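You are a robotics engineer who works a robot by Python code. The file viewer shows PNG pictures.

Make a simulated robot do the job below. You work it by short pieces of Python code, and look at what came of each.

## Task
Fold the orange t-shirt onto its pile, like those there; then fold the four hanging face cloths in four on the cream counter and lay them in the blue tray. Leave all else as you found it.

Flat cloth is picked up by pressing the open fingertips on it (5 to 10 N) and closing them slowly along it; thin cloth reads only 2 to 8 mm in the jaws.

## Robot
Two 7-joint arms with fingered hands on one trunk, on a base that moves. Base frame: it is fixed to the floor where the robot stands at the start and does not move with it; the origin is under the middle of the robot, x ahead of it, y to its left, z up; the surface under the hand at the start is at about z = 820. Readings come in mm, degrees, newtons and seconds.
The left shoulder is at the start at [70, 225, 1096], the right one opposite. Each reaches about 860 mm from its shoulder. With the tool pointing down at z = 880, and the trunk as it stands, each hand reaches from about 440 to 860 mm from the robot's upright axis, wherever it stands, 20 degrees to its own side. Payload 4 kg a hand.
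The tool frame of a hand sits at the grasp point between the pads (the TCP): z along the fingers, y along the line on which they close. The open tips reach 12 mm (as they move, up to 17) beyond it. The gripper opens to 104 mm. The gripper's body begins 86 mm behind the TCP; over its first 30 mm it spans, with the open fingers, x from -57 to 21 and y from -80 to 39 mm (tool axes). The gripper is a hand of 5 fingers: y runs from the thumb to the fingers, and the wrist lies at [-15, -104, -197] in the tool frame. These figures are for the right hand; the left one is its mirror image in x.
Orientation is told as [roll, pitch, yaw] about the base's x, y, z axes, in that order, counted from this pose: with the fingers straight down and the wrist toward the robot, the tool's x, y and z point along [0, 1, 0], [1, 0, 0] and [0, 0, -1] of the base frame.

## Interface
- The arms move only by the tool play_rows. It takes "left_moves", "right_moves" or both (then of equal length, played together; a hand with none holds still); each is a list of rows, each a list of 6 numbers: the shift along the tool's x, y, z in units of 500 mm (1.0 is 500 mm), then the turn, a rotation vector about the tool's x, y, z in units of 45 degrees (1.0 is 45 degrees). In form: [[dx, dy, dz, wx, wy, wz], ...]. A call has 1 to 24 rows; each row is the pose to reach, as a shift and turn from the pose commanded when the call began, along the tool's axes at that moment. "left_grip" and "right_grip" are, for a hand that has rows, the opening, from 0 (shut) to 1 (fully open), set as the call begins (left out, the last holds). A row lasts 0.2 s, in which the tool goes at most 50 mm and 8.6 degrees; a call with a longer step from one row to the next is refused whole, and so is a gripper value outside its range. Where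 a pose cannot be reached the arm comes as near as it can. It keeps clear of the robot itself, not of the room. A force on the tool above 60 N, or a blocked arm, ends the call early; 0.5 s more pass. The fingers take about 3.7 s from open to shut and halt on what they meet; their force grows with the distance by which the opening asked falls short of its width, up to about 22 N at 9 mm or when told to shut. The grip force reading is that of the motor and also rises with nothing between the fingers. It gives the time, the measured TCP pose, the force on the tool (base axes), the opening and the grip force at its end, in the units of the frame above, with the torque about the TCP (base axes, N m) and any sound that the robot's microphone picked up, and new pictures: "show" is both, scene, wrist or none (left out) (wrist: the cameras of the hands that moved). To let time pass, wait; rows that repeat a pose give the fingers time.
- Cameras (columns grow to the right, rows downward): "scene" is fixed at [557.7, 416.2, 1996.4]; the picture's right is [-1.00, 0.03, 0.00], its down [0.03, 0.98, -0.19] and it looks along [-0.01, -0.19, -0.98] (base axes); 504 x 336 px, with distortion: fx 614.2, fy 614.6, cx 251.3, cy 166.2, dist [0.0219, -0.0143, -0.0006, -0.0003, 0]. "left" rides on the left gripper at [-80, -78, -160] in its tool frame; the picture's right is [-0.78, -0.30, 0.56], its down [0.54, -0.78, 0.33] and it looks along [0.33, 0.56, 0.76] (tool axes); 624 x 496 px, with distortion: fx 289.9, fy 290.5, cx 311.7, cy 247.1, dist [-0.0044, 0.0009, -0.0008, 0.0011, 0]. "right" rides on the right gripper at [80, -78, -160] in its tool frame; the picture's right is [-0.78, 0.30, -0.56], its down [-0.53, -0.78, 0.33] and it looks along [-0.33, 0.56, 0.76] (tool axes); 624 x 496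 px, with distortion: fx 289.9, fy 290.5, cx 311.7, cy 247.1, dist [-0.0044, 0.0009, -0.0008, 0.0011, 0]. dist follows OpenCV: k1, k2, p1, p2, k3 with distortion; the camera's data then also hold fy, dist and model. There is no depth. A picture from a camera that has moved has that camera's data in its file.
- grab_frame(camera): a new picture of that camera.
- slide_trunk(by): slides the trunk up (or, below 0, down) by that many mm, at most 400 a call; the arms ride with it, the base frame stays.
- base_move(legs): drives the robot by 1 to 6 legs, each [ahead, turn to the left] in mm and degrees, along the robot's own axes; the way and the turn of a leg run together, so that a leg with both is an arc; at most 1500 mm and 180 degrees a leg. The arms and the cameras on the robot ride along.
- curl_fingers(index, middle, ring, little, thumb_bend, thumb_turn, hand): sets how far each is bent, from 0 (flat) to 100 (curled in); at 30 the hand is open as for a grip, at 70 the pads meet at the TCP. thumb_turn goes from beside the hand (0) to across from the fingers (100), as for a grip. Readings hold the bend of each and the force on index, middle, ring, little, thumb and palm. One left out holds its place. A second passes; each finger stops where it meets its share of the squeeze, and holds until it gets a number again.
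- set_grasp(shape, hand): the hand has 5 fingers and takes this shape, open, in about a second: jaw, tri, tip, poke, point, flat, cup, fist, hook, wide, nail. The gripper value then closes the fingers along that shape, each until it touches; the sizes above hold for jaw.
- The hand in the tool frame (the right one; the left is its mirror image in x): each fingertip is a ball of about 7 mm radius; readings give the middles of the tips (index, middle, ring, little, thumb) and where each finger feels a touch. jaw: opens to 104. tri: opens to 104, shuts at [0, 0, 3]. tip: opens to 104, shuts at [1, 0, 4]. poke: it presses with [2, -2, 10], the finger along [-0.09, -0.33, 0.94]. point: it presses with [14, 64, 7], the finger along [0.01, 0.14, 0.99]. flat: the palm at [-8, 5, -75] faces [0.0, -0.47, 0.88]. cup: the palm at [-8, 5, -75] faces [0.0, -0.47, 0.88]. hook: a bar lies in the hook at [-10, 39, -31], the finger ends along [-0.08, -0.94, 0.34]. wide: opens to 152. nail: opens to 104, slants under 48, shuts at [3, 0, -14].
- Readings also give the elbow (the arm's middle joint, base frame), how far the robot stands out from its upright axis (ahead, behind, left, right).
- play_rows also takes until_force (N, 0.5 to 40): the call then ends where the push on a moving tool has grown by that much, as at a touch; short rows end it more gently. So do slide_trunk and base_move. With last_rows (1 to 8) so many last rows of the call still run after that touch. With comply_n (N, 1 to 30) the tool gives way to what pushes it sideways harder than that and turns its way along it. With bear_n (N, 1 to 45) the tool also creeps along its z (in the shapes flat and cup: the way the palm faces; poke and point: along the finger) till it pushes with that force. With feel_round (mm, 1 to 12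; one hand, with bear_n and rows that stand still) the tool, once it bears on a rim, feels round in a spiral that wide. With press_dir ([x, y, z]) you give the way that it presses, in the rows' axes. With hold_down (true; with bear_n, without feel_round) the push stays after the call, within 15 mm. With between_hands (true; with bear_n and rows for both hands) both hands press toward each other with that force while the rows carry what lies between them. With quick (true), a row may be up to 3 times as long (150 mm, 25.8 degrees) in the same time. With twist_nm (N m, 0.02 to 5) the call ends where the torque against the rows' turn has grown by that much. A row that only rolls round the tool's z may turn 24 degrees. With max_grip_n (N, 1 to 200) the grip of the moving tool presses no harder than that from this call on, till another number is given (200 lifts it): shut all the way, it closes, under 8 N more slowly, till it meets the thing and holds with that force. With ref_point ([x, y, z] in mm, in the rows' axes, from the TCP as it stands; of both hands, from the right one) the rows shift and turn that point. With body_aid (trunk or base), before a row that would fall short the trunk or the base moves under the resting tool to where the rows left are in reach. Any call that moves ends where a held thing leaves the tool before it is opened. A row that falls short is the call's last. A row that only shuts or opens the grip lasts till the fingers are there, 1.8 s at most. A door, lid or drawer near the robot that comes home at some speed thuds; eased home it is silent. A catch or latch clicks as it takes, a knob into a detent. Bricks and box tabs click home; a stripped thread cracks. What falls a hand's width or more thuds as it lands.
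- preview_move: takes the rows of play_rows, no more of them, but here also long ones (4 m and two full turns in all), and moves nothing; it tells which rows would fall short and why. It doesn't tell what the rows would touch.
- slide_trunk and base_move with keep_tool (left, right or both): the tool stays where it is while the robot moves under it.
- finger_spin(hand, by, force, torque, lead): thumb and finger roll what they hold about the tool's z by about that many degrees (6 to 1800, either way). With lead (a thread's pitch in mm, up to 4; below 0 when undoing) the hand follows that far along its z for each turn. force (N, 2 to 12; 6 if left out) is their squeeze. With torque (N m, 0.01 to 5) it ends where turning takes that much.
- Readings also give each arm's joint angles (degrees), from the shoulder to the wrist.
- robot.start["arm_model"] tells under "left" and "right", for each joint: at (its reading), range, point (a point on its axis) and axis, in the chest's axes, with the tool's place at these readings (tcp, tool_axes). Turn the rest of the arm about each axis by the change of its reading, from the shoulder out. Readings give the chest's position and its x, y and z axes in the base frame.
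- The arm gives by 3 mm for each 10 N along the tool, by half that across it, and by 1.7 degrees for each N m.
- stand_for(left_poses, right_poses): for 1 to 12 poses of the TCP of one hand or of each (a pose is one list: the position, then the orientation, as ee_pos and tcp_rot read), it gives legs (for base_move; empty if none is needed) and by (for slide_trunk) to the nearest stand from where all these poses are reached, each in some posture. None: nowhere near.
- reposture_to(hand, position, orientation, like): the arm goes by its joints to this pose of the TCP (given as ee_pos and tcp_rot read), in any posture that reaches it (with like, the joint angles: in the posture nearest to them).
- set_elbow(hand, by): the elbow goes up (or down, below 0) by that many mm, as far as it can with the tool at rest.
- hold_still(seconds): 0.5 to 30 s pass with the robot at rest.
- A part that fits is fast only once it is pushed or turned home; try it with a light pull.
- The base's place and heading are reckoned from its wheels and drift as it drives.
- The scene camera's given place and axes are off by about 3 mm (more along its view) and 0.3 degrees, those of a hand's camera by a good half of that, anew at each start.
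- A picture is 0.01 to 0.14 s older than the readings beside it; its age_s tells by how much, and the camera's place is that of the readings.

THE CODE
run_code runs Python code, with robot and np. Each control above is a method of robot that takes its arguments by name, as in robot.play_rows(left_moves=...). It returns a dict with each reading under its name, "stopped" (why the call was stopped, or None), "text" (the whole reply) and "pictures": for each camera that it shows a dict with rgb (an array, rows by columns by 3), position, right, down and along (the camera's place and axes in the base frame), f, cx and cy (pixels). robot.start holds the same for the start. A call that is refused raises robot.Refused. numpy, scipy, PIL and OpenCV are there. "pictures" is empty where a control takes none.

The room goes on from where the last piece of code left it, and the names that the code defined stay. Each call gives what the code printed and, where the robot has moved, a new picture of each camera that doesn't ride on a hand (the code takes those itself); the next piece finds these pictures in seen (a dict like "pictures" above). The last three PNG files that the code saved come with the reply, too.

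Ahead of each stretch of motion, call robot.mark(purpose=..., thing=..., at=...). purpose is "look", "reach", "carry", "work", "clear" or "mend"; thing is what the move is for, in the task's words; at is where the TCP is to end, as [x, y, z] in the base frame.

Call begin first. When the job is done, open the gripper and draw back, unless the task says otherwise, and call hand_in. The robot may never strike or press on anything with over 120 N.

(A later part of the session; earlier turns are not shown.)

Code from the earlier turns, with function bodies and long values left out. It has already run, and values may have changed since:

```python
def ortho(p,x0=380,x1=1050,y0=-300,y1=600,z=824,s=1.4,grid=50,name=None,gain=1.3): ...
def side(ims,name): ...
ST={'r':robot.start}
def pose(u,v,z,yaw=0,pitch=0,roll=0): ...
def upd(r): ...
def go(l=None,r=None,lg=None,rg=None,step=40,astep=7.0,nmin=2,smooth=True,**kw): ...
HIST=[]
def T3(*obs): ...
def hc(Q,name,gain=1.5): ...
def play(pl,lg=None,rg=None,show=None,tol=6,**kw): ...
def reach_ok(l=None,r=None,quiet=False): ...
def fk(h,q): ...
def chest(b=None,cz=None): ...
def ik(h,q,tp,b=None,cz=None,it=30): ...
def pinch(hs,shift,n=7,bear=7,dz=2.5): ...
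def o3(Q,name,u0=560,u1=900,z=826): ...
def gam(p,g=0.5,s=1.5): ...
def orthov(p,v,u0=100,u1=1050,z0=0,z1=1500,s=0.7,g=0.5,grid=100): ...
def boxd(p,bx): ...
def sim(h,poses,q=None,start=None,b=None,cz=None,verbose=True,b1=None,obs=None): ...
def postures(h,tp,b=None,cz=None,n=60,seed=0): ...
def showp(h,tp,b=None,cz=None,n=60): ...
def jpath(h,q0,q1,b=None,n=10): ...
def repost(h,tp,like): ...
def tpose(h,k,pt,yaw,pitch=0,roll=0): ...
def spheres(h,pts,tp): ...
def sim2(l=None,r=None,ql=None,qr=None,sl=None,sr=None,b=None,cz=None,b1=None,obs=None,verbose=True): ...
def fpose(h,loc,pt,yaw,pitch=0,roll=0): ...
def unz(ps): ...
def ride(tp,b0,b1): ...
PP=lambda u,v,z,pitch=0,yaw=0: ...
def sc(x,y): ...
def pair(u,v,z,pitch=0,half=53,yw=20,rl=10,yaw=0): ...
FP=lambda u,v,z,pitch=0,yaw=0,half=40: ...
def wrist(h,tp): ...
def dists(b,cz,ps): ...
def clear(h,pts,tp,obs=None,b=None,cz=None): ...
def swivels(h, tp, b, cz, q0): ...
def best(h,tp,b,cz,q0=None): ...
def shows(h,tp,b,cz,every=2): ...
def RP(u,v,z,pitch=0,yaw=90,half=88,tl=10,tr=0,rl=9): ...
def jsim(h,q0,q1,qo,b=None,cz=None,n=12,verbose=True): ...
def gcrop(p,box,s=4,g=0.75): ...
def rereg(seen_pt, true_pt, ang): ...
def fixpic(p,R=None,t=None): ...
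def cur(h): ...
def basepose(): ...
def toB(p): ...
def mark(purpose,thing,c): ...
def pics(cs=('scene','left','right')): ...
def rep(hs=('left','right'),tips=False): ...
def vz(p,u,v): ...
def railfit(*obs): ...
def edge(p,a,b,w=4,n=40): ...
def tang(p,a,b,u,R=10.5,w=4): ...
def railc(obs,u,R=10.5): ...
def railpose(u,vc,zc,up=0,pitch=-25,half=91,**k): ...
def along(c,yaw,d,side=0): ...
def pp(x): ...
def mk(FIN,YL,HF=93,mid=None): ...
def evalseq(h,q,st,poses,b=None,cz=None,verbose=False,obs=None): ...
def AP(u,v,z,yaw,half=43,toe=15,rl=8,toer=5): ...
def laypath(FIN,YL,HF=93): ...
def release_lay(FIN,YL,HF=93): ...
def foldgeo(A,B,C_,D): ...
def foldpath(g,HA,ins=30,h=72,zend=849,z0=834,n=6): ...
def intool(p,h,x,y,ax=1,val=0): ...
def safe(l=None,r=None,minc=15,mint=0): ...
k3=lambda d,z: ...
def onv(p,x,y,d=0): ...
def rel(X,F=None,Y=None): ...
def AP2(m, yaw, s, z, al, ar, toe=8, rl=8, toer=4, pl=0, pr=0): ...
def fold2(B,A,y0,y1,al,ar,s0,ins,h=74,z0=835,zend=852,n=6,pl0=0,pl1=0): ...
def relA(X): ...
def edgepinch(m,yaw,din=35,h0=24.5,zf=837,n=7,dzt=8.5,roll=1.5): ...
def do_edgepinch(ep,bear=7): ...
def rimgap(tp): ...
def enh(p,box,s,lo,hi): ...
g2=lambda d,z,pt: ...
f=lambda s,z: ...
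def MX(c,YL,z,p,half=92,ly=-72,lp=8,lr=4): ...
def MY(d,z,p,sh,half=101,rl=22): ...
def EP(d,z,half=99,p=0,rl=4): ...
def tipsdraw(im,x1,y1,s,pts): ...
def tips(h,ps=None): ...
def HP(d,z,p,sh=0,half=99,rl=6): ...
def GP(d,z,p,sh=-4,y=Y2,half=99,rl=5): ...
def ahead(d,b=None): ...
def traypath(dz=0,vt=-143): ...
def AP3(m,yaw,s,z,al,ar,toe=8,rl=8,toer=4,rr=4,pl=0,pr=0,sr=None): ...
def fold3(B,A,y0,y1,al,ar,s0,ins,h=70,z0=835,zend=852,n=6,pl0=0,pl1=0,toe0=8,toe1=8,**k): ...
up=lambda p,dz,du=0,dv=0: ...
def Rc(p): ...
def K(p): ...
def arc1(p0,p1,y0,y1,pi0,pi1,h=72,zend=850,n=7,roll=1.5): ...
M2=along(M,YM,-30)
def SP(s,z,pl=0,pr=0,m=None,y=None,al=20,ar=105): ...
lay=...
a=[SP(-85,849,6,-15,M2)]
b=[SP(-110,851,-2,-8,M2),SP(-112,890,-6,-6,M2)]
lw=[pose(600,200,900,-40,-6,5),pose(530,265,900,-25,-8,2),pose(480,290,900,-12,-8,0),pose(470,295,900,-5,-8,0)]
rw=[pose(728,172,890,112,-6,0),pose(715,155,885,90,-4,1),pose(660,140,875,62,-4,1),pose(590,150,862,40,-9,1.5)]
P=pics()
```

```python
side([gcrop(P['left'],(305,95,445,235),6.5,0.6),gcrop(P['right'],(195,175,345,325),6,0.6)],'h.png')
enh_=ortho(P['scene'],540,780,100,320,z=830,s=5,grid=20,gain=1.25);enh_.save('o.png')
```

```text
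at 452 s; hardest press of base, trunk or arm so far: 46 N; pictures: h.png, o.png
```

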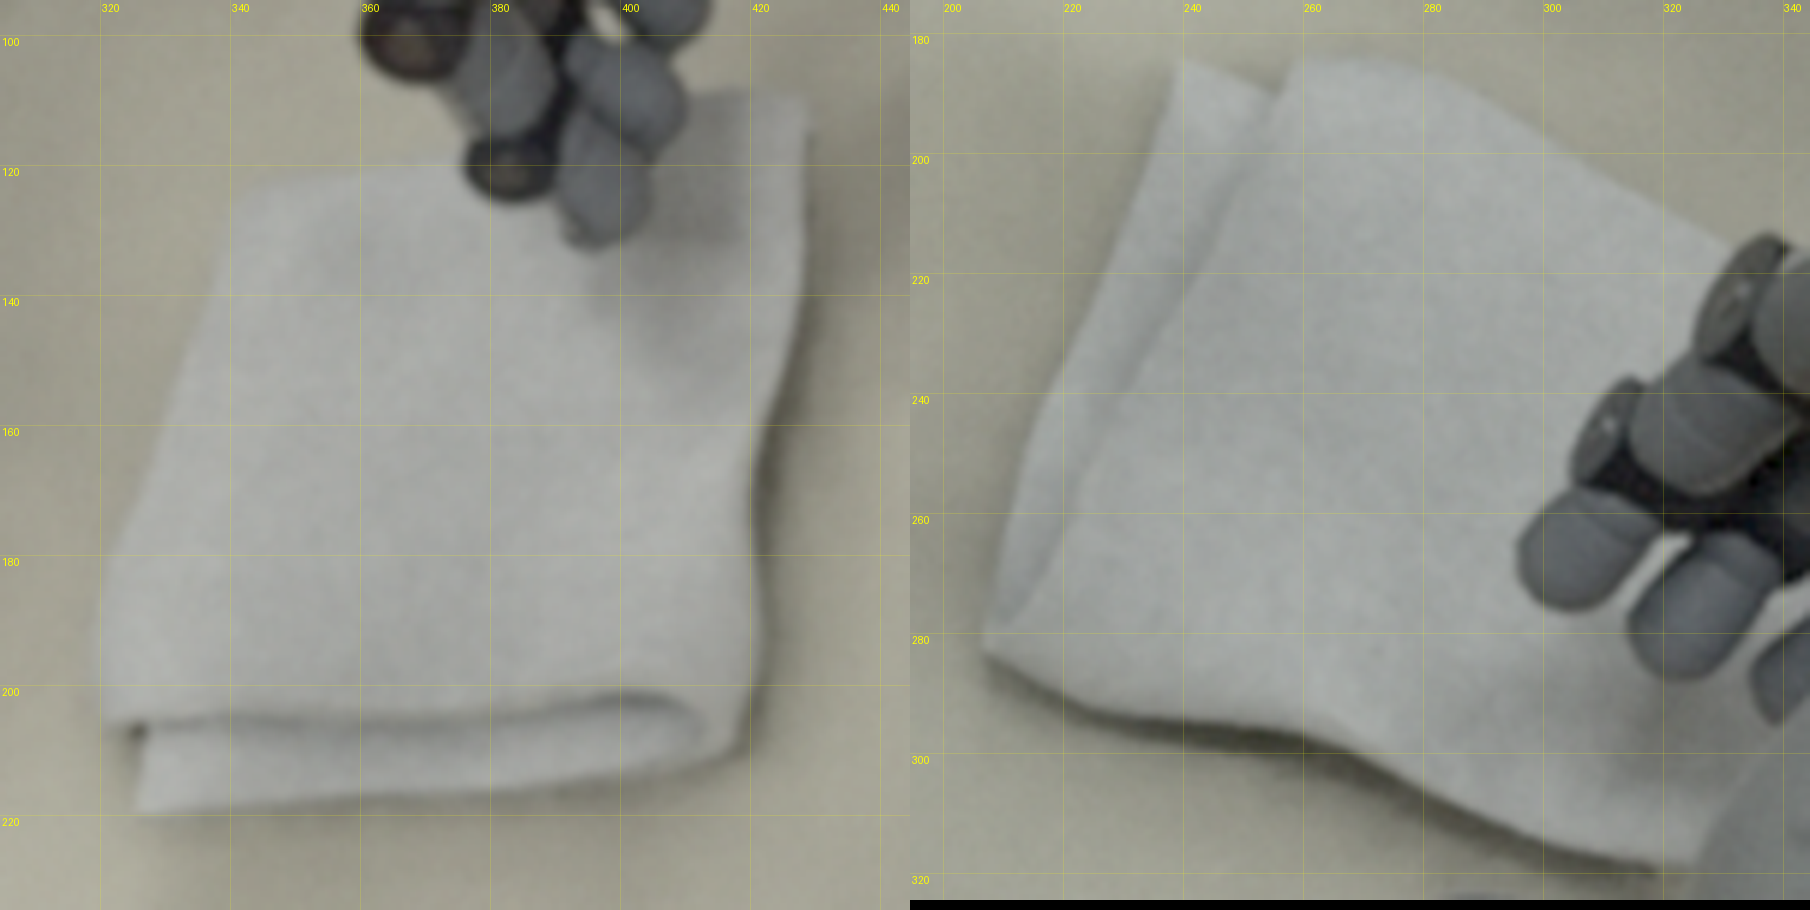

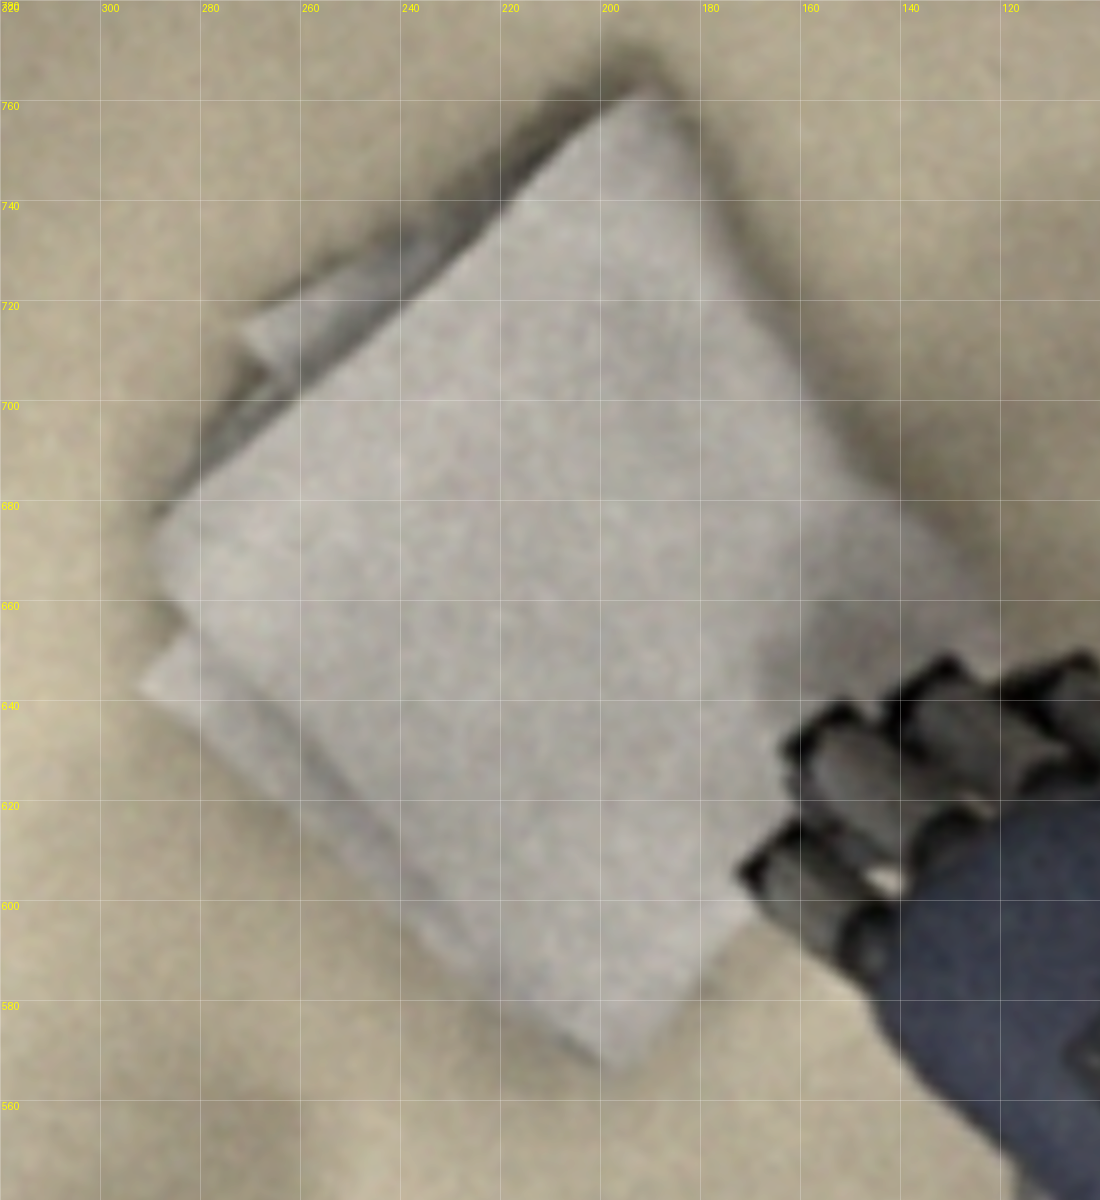

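```python
F0=(655,118)
def PF(f,l_,z,yaw,pitch=0,roll=0): return pose(*along(F0,35,f,l_),z,yaw,pitch,roll)
lp=PF(77,137.5,835,47,0,-2)
lw=[pose(540,300,915,15,-6,-1),PF(72,138,866,46,-1,-2)];rw=[pose(600,90,920,36,-10,3),pose(615,35,935,34,-12,5)]
if safe(lw+[lp],rw):
    mark('mend','beige face cloth',lp)
    go(lw,rw,lg=0.3,step=34)
rep(tips=True)
P=pics()
a=tipsdraw(ortho(P['left'],560,740,190,350,z=825,s=5,grid=20,gain=1.6),740,350,5,tips('left',lp))
b=tipsdraw(ortho(HIST[-2]['scene'],560,740,190,350,z=825,s=5,grid=20,gain=1.25),740,350,5,tips('left',lp))
side([a,b],'o.png')
```

```text
left end q [45, -7, -67, 50, 5, -61, 70] elb [ 253.  257. 1102.] err 0 {'torso': 2}
right end q [-13, 40, -19, 130, -1, -62, 52] elb [ 446. -372. 1070.] err 0 {}
Traceback (most recent call last):
  File "code223", line 5, in <module>
    if safe(lw+[lp],rw):
       ~~~~^^^^^^^^^^^^
  File "code128", line 13, in safe
    return ok and reach_ok(l,r)
                  ~~~~~~~~^^^^^
  File "code15", line 19, in reach_ok
    t=robot.preview_move(**a)['text'];ok='every row is in reach' in t
      ~~~~~~~~~~~~~~~~~~^^^^^
Refused: give rows for one hand, or as many for the one as for the other
at 452 s; hardest press of base, trunk or arm so far: 46 N; pictures: none, as the robot has not moved
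```

```python
lp=PF(77,137.5,835,46,0,-6)
lw=[pose(540,300,915,15,-6,-3),PF(72,138,866,45,-1,-6)]
if safe(lw+[lp],rw+rw[-1:]):
    mark('mend','beige face cloth',lp)
    go(lw,rw,lg=0.3,step=34)
rep(tips=True)
P=pics()
a=tipsdraw(ortho(P['left'],560,740,190,350,z=825,s=5,grid=20,gain=1.6),740,350,5,tips('left',lp))
b=tipsdraw(ortho(HIST[-2]['scene'],560,740,190,350,z=825,s=5,grid=20,gain=1.25),740,350,5,tips('left',lp))
side([a,b],'o.png')
```

```text
left end q [44, -4, -66, 54, 6, -58, 70] elb [ 240.  266. 1095.] err 0 {'torso': 6}
right end q [-13, 40, -19, 130, -1, -62, 52] elb [ 446. -372. 1070.] err 0 {}
t 454.6 stopped: None base [135.6 -70.9  41.8] chest z 1325.6 []
  left [634.7 274.  866.5] rpy [-5.6 -1.2 45.3] F [ 0.2 -1.3  0.1] w 33.3 ff [0.1, 0.0, 0.1, 0.0, 0.1, 0.1] elb [ 230.5  278.1 1095. ] q [44, -2, -65, 62, 6, -64, 69]
    tips [[654.1, 285.4, 863.9], [643.7, 297.7, 862.0], [631.2, 310.4, 864.8], [621.7, 322.3, 874.6], [618.2, 257.2, 863.7]]
  right [614.3  34.8 936.3] rpy [  4.9 -12.2  33.8] F [-0.3  2.7  0.6] w 33.7 ff [0.1, 0.0, 0.0, 0.1, 0.0, 0.1] elb [ 443.7 -372.3 1070. ] q [-13, 40, -19, 130, -2, -62, 52]
    tips [[630.9, 53.4, 938.1], [641.1, 39.2, 936.1], [650.7, 25.7, 939.1], [659.0, 12.1, 950.7], [594.0, 21.5, 928.6]]
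at 455 s; hardest press of base, trunk or arm so far: 46 N; pictures: scene, o.png
```

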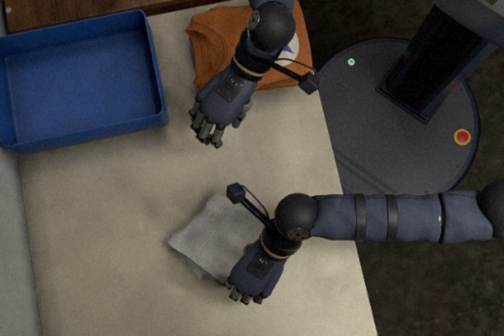

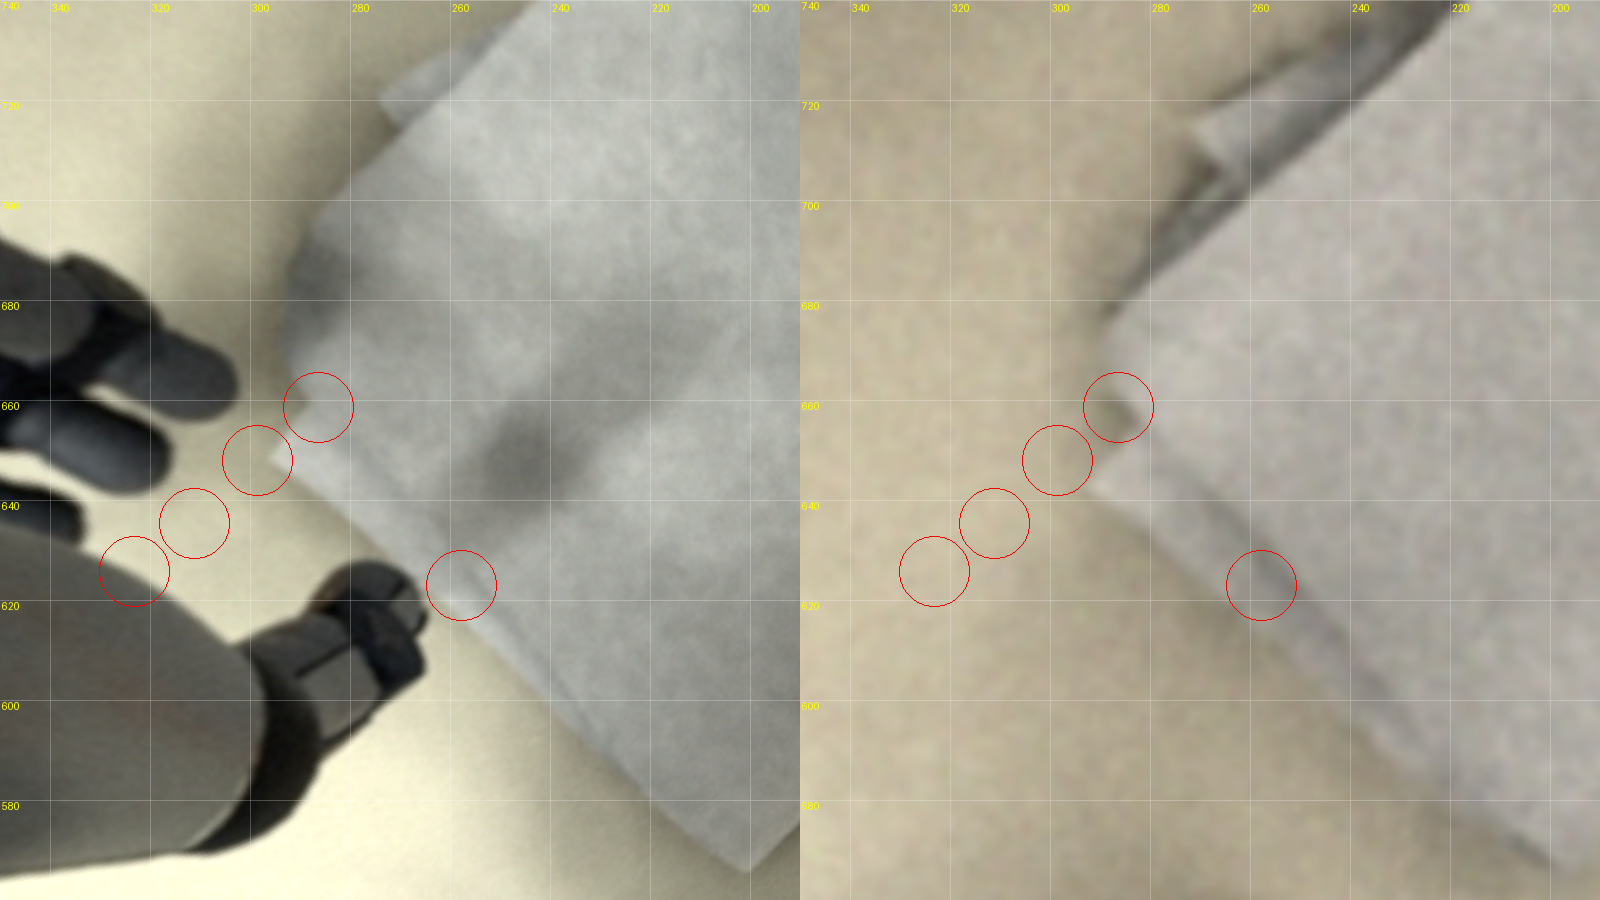

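```python
lp=(lp[0]+[3,-1.5,1],lp[1])
go(l=lp,step=14)
pinch(('left',),-13,n=6,bear=6)
rep(('left',),tips=True)
P=pics()
side([gcrop(P['left'],(250,180,470,400),4,0.6),gam(P['right'],0.7,1.4)],'h.png')
```

```text
pressed {'left': np.float64(6.0)} {'left': array([643.4, 272.6, 835.1])}
t 459.2 stopped: None base [135.6 -70.9  41.8] chest z 1325.9 []
  left [634.4 263.4 835.1] rpy [-6.4 -0.3 45.9] F [0.5 2.6 7.6] w 5.4 ff [0.0, 0.1, 0.0, 0.0, 0.0, 0.1] elb [ 240.7  277.9 1104. ] q [46, -3, -74, 56, 10, -59, 76]
    tips [[648.3, 267.1, 833.0], [629.4, 274.2, 832.5], [618.4, 286.8, 832.0], [607.7, 299.3, 842.6], [633.2, 261.2, 835.1]]
at 459 s; hardest press of base, trunk or arm so far: 46 N; pictures: scene, h.png
```

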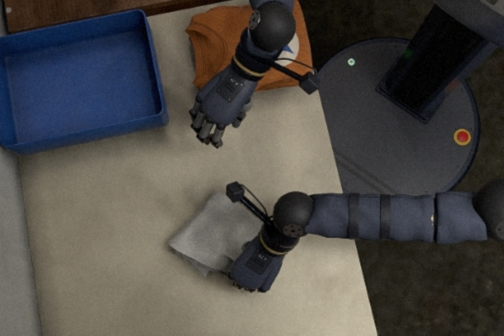

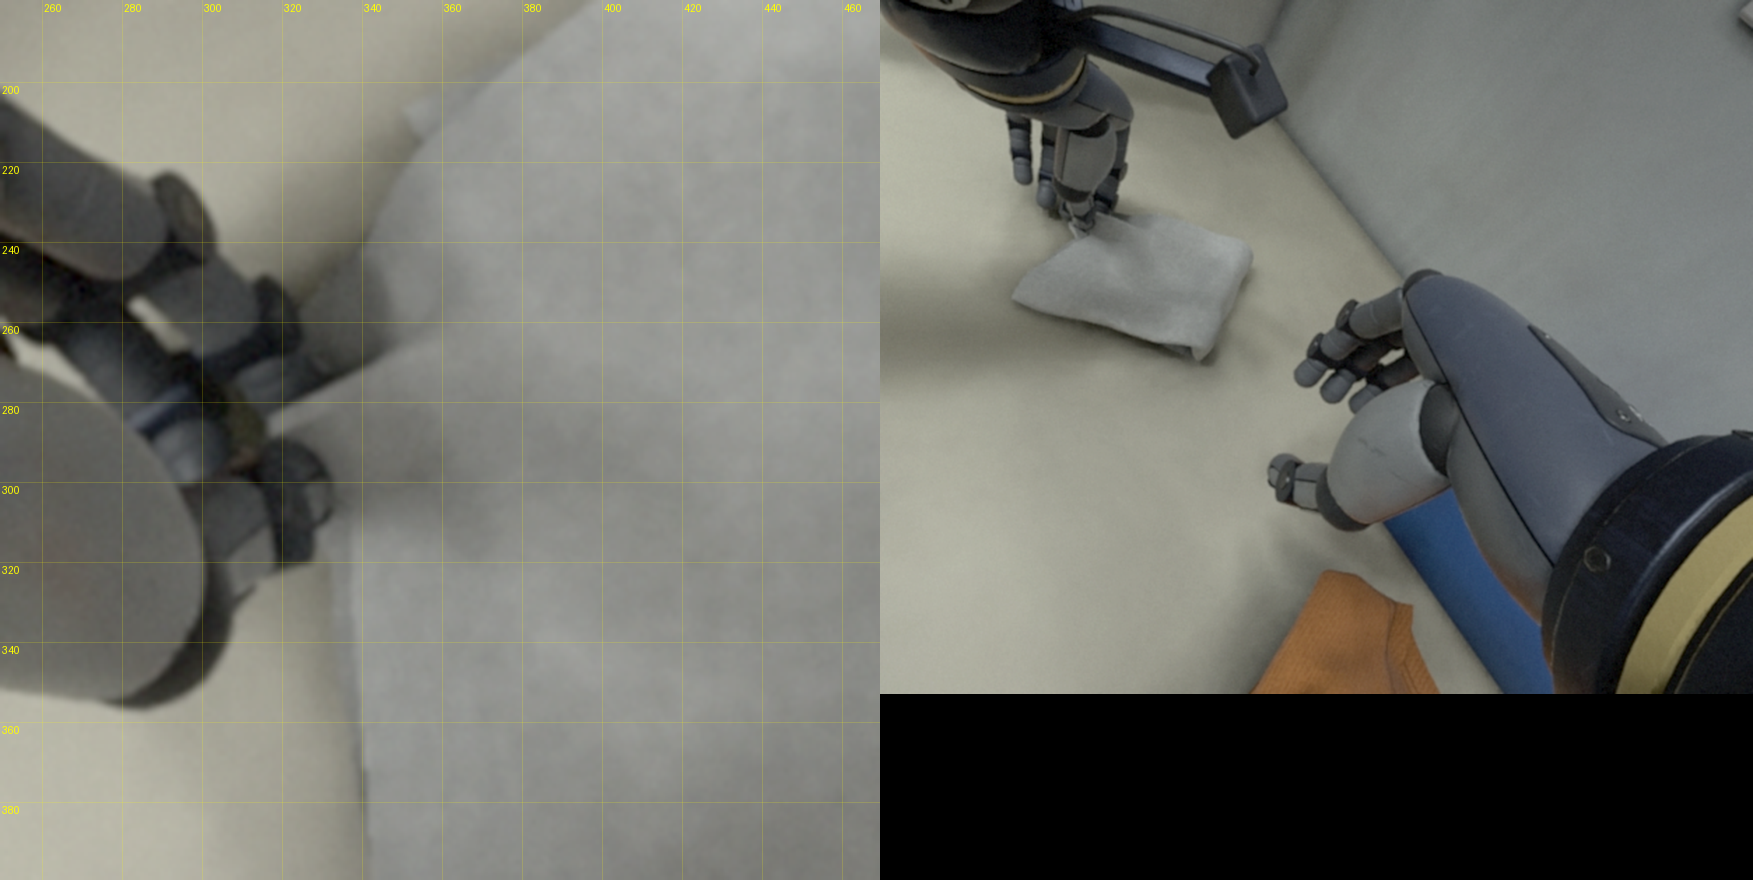

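```python
w=[PF(68,124,858,44,0,-6),PF(78,112,874,39,0,-6),PF(94,107,872,33,0,-6)]
if safe(l=w,mint=-5):
    go(l=w,step=14)
rep(('left',))
P=pics()
side([gcrop(P['left'],(250,150,560,460),2.9,0.6),gcrop(P['right'],(70,100,300,290),4,0.6)],'h.png')
ortho(P['scene'],540,780,100,320,z=830,s=4,grid=20,gain=1.25,name='o.png')
```

```text
left end q [52, -5, -74, 52, 21, -53, 59] elb [ 264.  284. 1130.] err 0 {'torso': 11}
STOP stopped in row 6 (left hand): the held thing left the tool; the commanded pose is now the measured one
t 461.1 stopped: stopped in row 6 (left hand): the held thing left the tool; the commanded pose is now the measured one base [135.6 -70.9  41.8] chest z 1325.7 []
  left [670.4 259.3 869. ] rpy [-5.6  0.5 33. ] F [-0.4  0.6  0. ] w 0.0 ff [0.1, 0.0, 0.0, 0.0, 0.0, 0.1] elb [ 274.1  293.9 1152. ] q [58, -4, -85, 50, 29, -50, 65]
at 461 s; hardest press of base, trunk or arm so far: 46 N; pictures: scene, h.png, o.png
```

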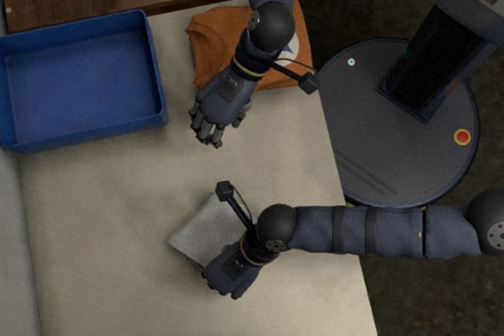

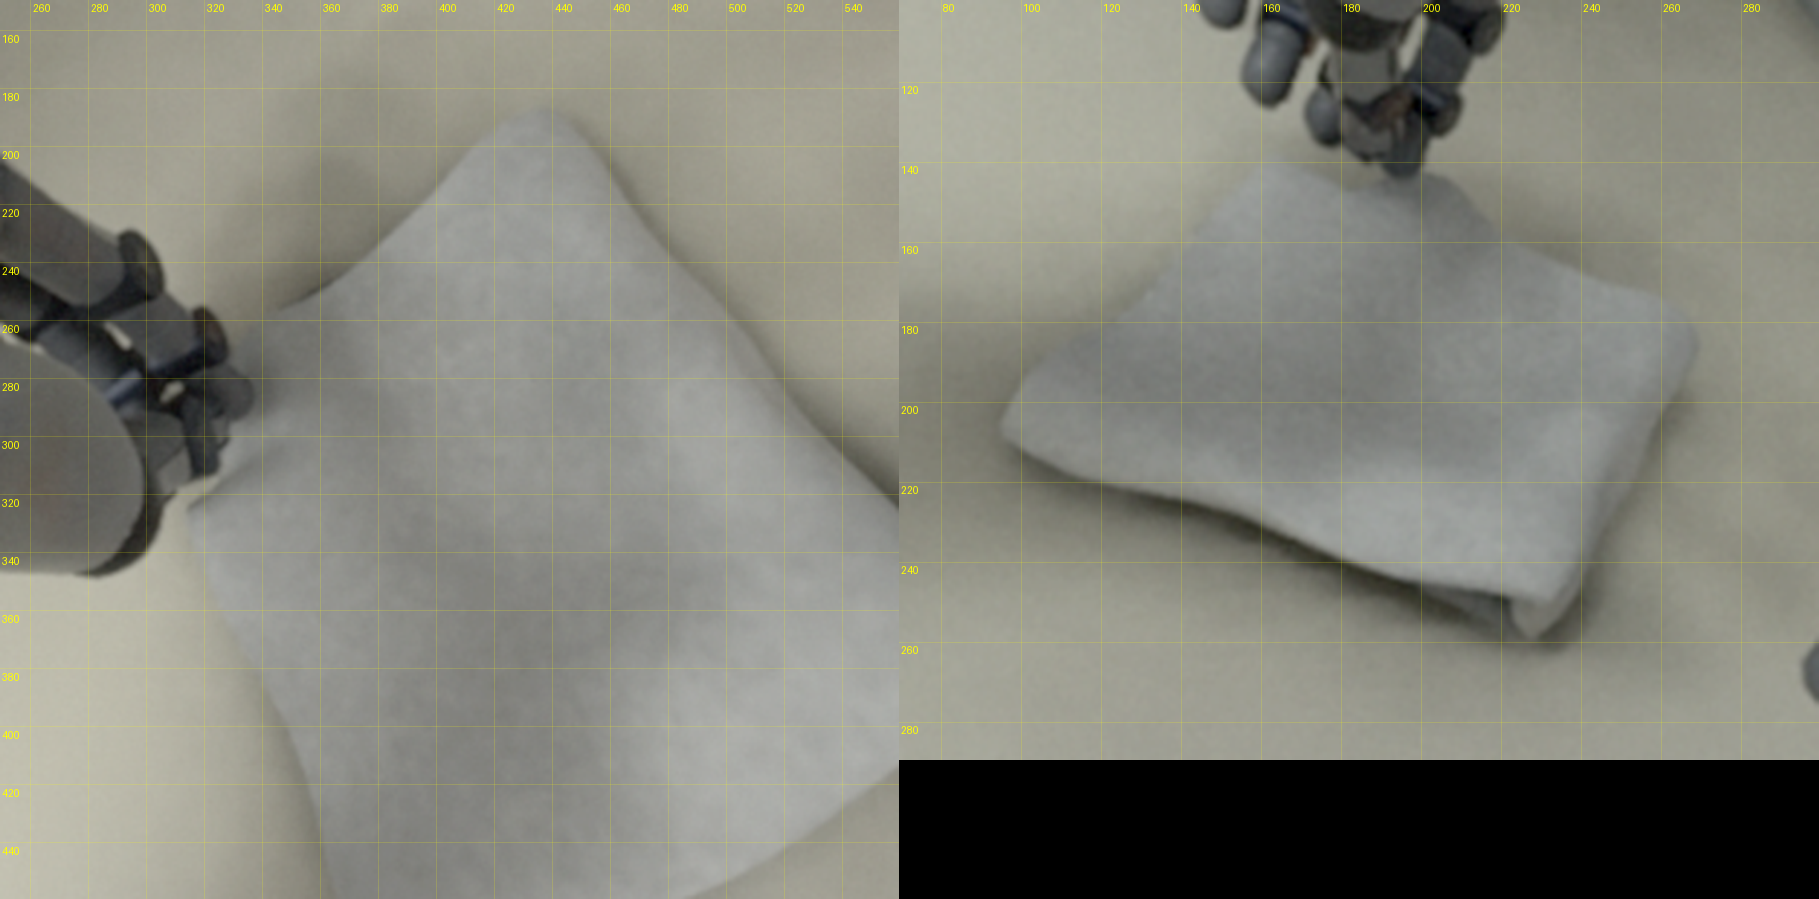

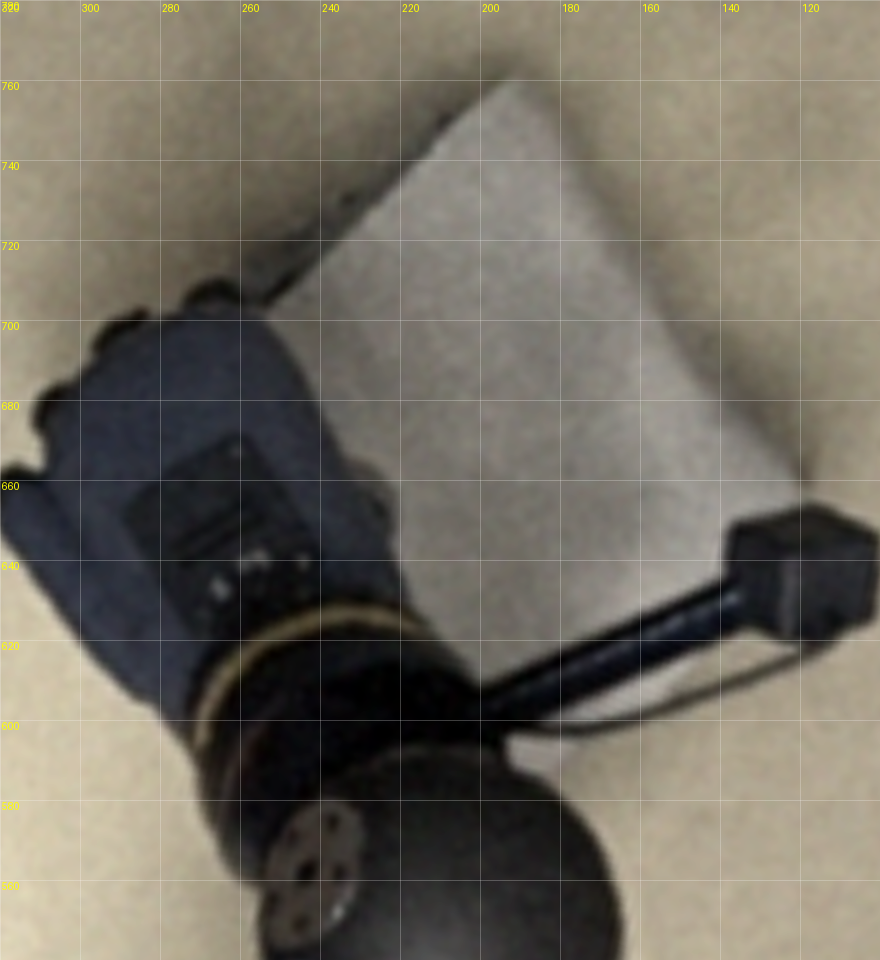

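```python
lw=[pose(620,290,900,20,-4,-4),pose(520,310,925,0,-8,0)]
if safe(l=lw):
    mark('clear','beige face cloth',lw[-1])
    go(l=lw,lg=0.3,step=34)
P=pics()
side([gcrop(P['left'],(290,100,520,330),4,0.6),gcrop(P['right'],(70,100,300,290),4,0.6)],'h.png')
ortho(P['scene'],540,780,100,320,z=830,s=4,grid=20,gain=1.25,name='o.png')
```

```text
left end q [62, 34, -92, 97, 34, -37, 43] elb [ 112.  436. 1191.] err 0 {'torso': 24}
at 463 s; hardest press of base, trunk or arm so far: 46 N; pictures: scene, h.png, o.png
```

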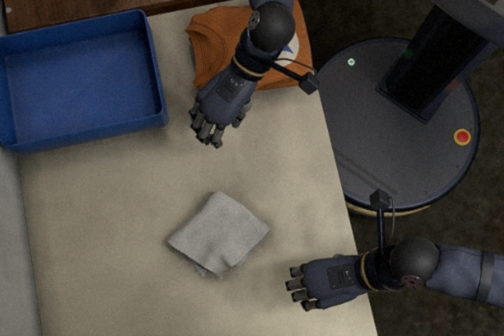

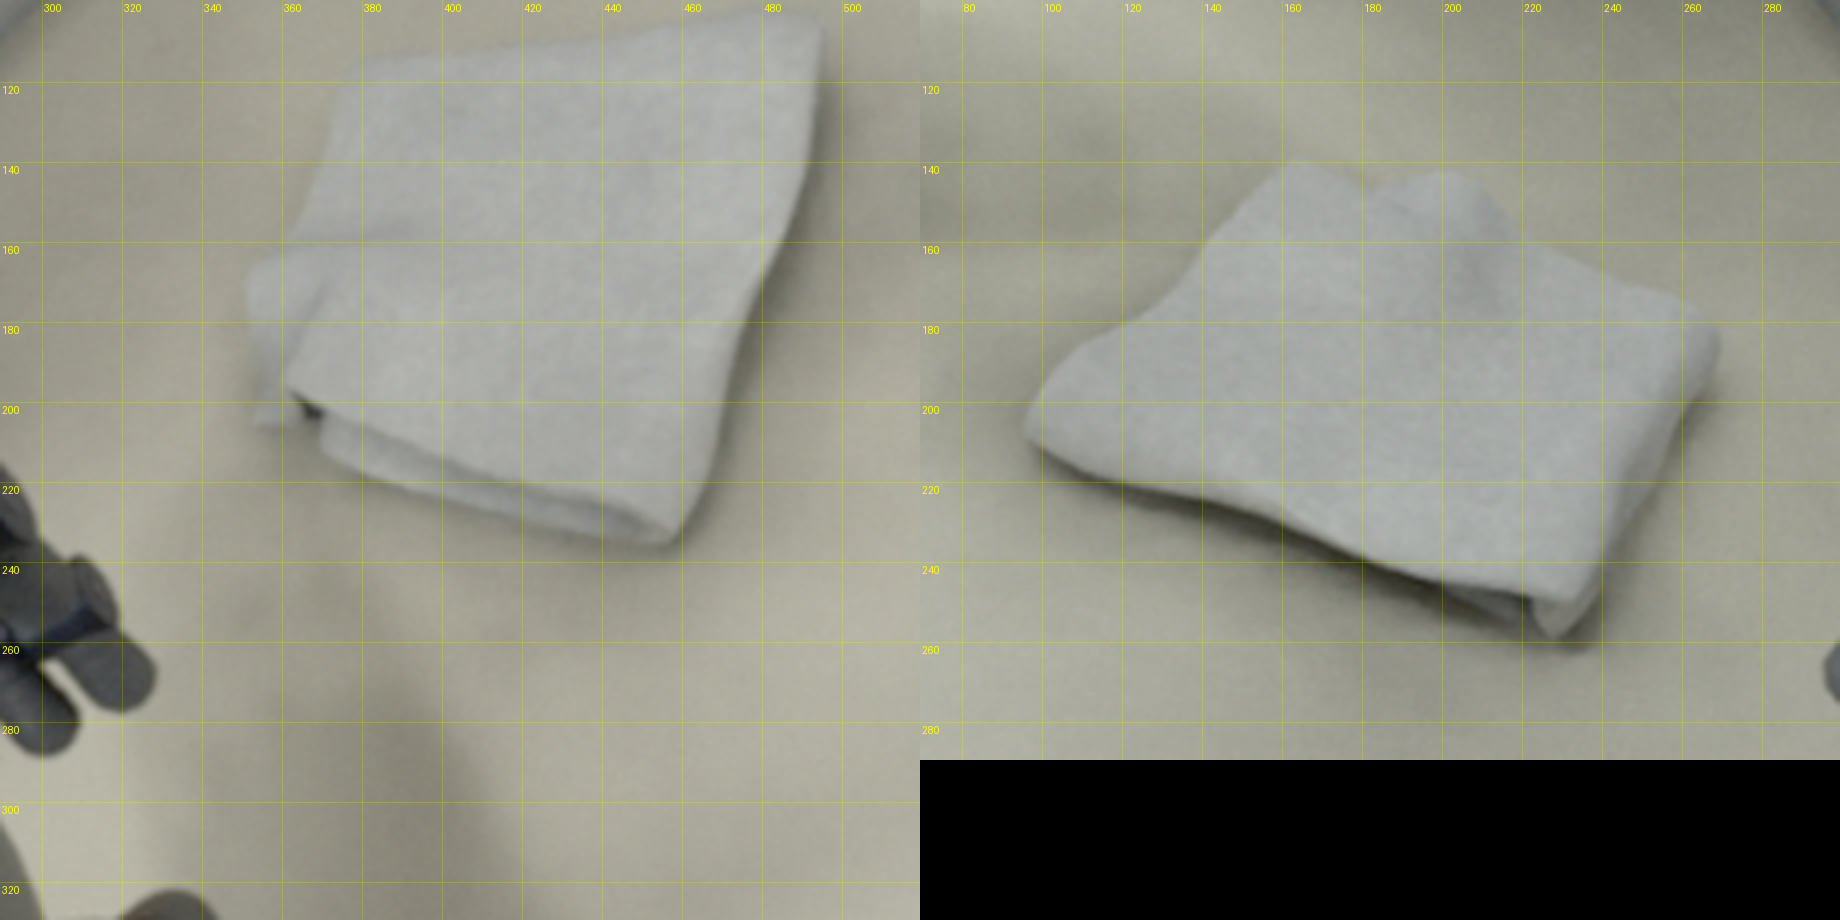

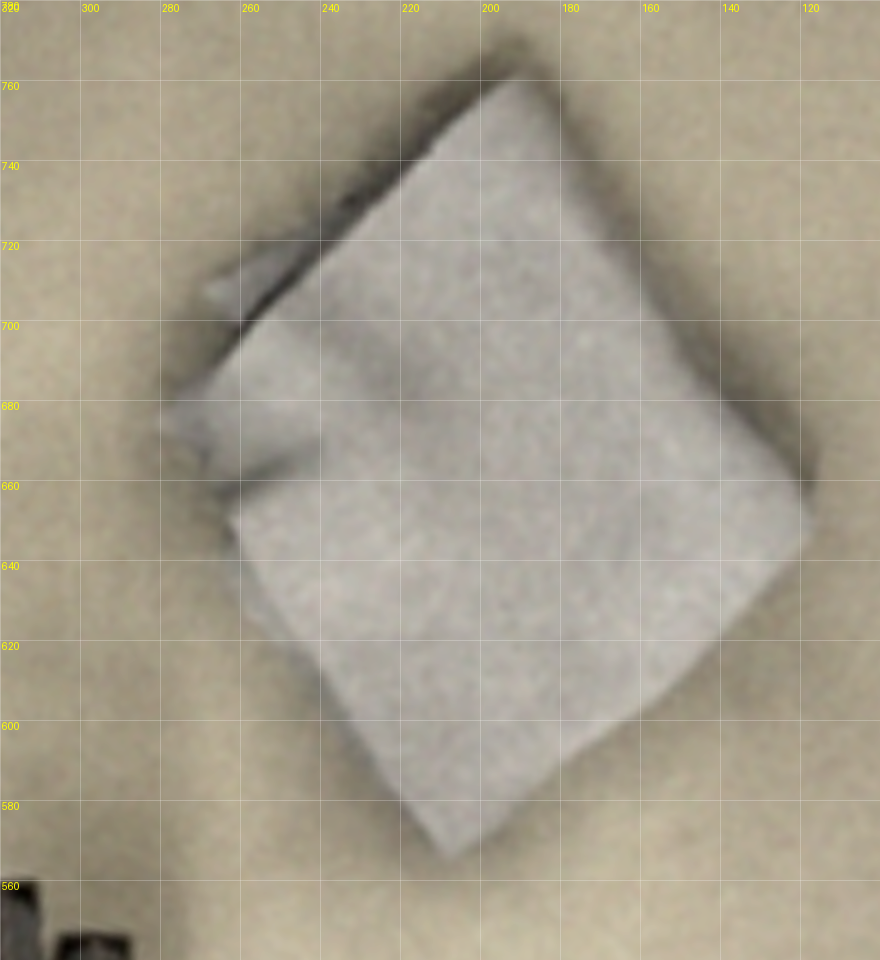

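```python
ep=edgepinch((605,162),40,din=41,h0=28,zf=837,n=8,dzt=8.5)
hv=[pose(600,110,905,38,-9,2),(ep[0][0]+[-3,-3,24],ep[0][1])]
if safe(r=hv+[ep[0],ep[-1]]):
    mark('reach','beige face cloth',ep[-1])
    go(r=hv,rg=0.40,step=32)
    P=pics(('right','left'))
    tipsdraw(ortho(P['right'],540,720,80,260,z=830,s=5,grid=20,gain=1.6),720,260,5,tips('right',ep[0])).save('o.png')
    do_edgepinch(ep)
P=pics()
side([gcrop(P['left'],(330,40,560,270),4,0.6),gcrop(P['right'],(170,190,400,420),4,0.6)],'h.png')
```

```text
right end q [-2, 15, -29, 93, -44, -33, 65] elb [ 394. -243. 1004.] err 0 {'pile': 23}
t 466.7 stopped: None base [135.6 -70.9  41.8] chest z 1325.7 []
  right [614.3 170.5 837.6] rpy [ 1.6 -9.4 40. ] F [-0.9  0.3  5.7] w 41.5 ff [0.0, 0.0, 0.0, 0.0, 0.0, 0.0] elb [ 448.7 -232.9 1018. ] q [8, 20, -35, 99, -9, -56, 46]
    tips [[632.3, 193.7, 838.6], [642.7, 180.4, 837.9], [654.2, 167.0, 841.7], [663.4, 155.8, 854.4], [592.9, 151.7, 829.6]]
t 469.4 stopped: None base [135.7 -71.   41.8] chest z 1325.7 []
  right [629.2 182.  840.4] rpy [  1.6 -29.9  40.1] F [-2.5 -0.   7.3] w 0.0 ff [0.0, 0.1, 0.1, 0.0, 0.1, 0.0] elb [ 391.2 -242.4 1004. ] q [-2, 14, -28, 94, -42, -33, 62]
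    tips [[629.9, 192.6, 840.0], [643.1, 178.5, 840.3], [649.9, 161.7, 838.8], [654.3, 147.2, 851.1], [622.3, 176.4, 831.4]]
at 470 s; hardest press of base, trunk or arm so far: 46 N; pictures: scene, o.png, h.png
```

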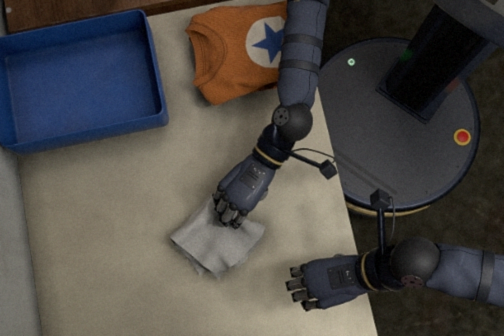

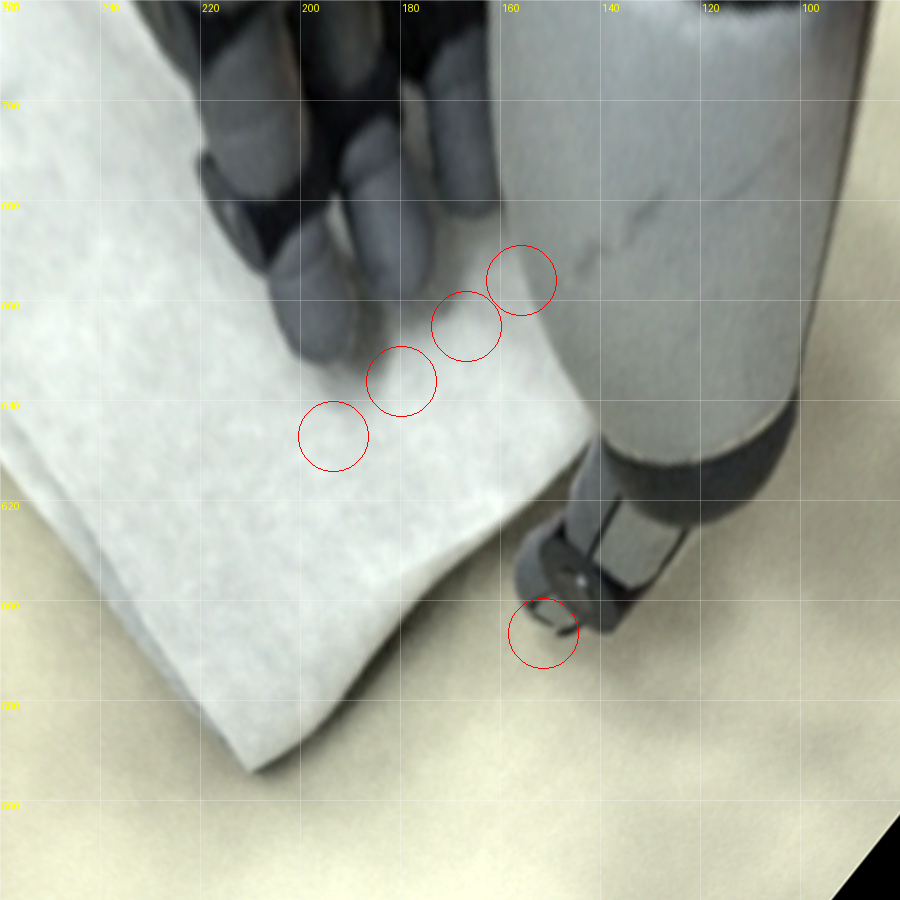

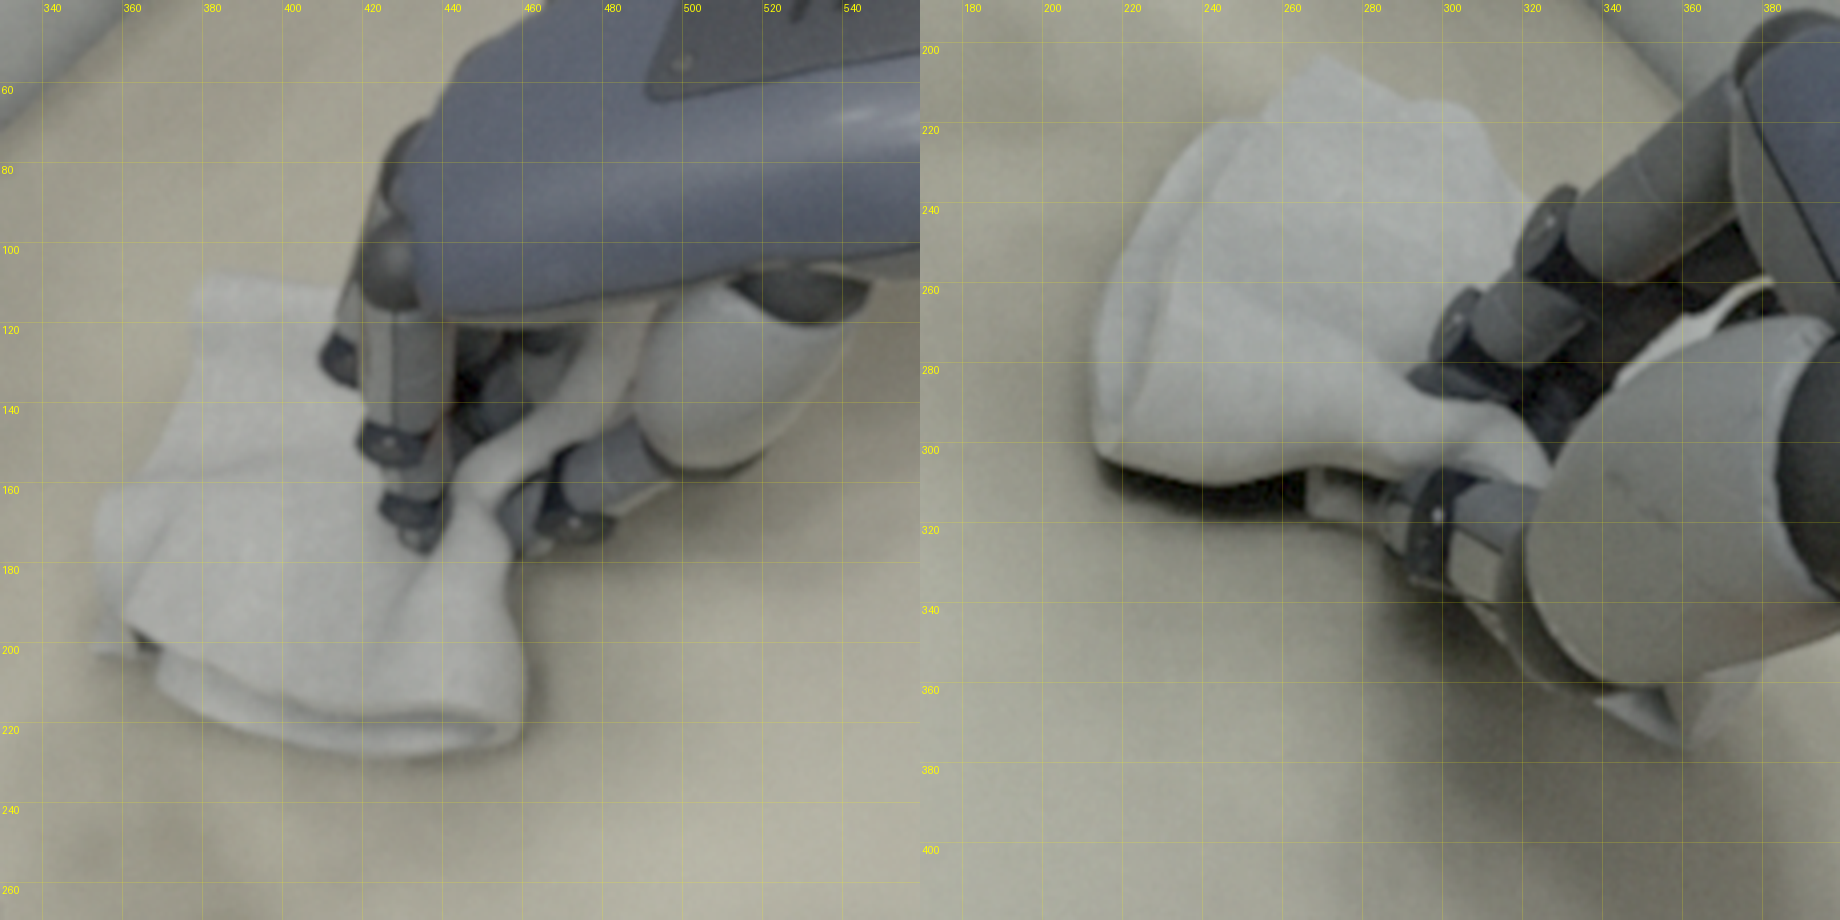

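```python
p0,R0=cur('right')
mark('carry','beige face cloth',pose(823,-143,851))
go(r=(p0+[5,4,32],R0),step=14)
rep(('right',),tips=True)
P=pics()
side([gcrop(P['left'],(330,40,560,270),4,0.6),gcrop(P['right'],(170,190,400,420),4,0.6)],'h.png')
```

```text
OFF by 20.9 []
t 471.9 stopped: None base [135.6 -70.9  41.8] chest z 1325.7 []
  right [650.8 181.9 860.2] rpy [-0.2  0.5 -0.6] F [ 0.9  1.  -0.4] w 0.0 ff [0.0, 0.0, 0.0, 0.0, 0.0, 0.1] elb [ 477.6 -132.8 1033. ] q [24, 11, -38, 86, -13, -90, 76]
    tips [[648.7, 189.6, 858.6], [662.4, 175.7, 857.2], [669.9, 161.2, 858.5], [675.5, 146.9, 870.8], [644.1, 174.1, 850.4]]
at 472 s; hardest press of base, trunk or arm so far: 46 N; pictures: scene, h.png
```

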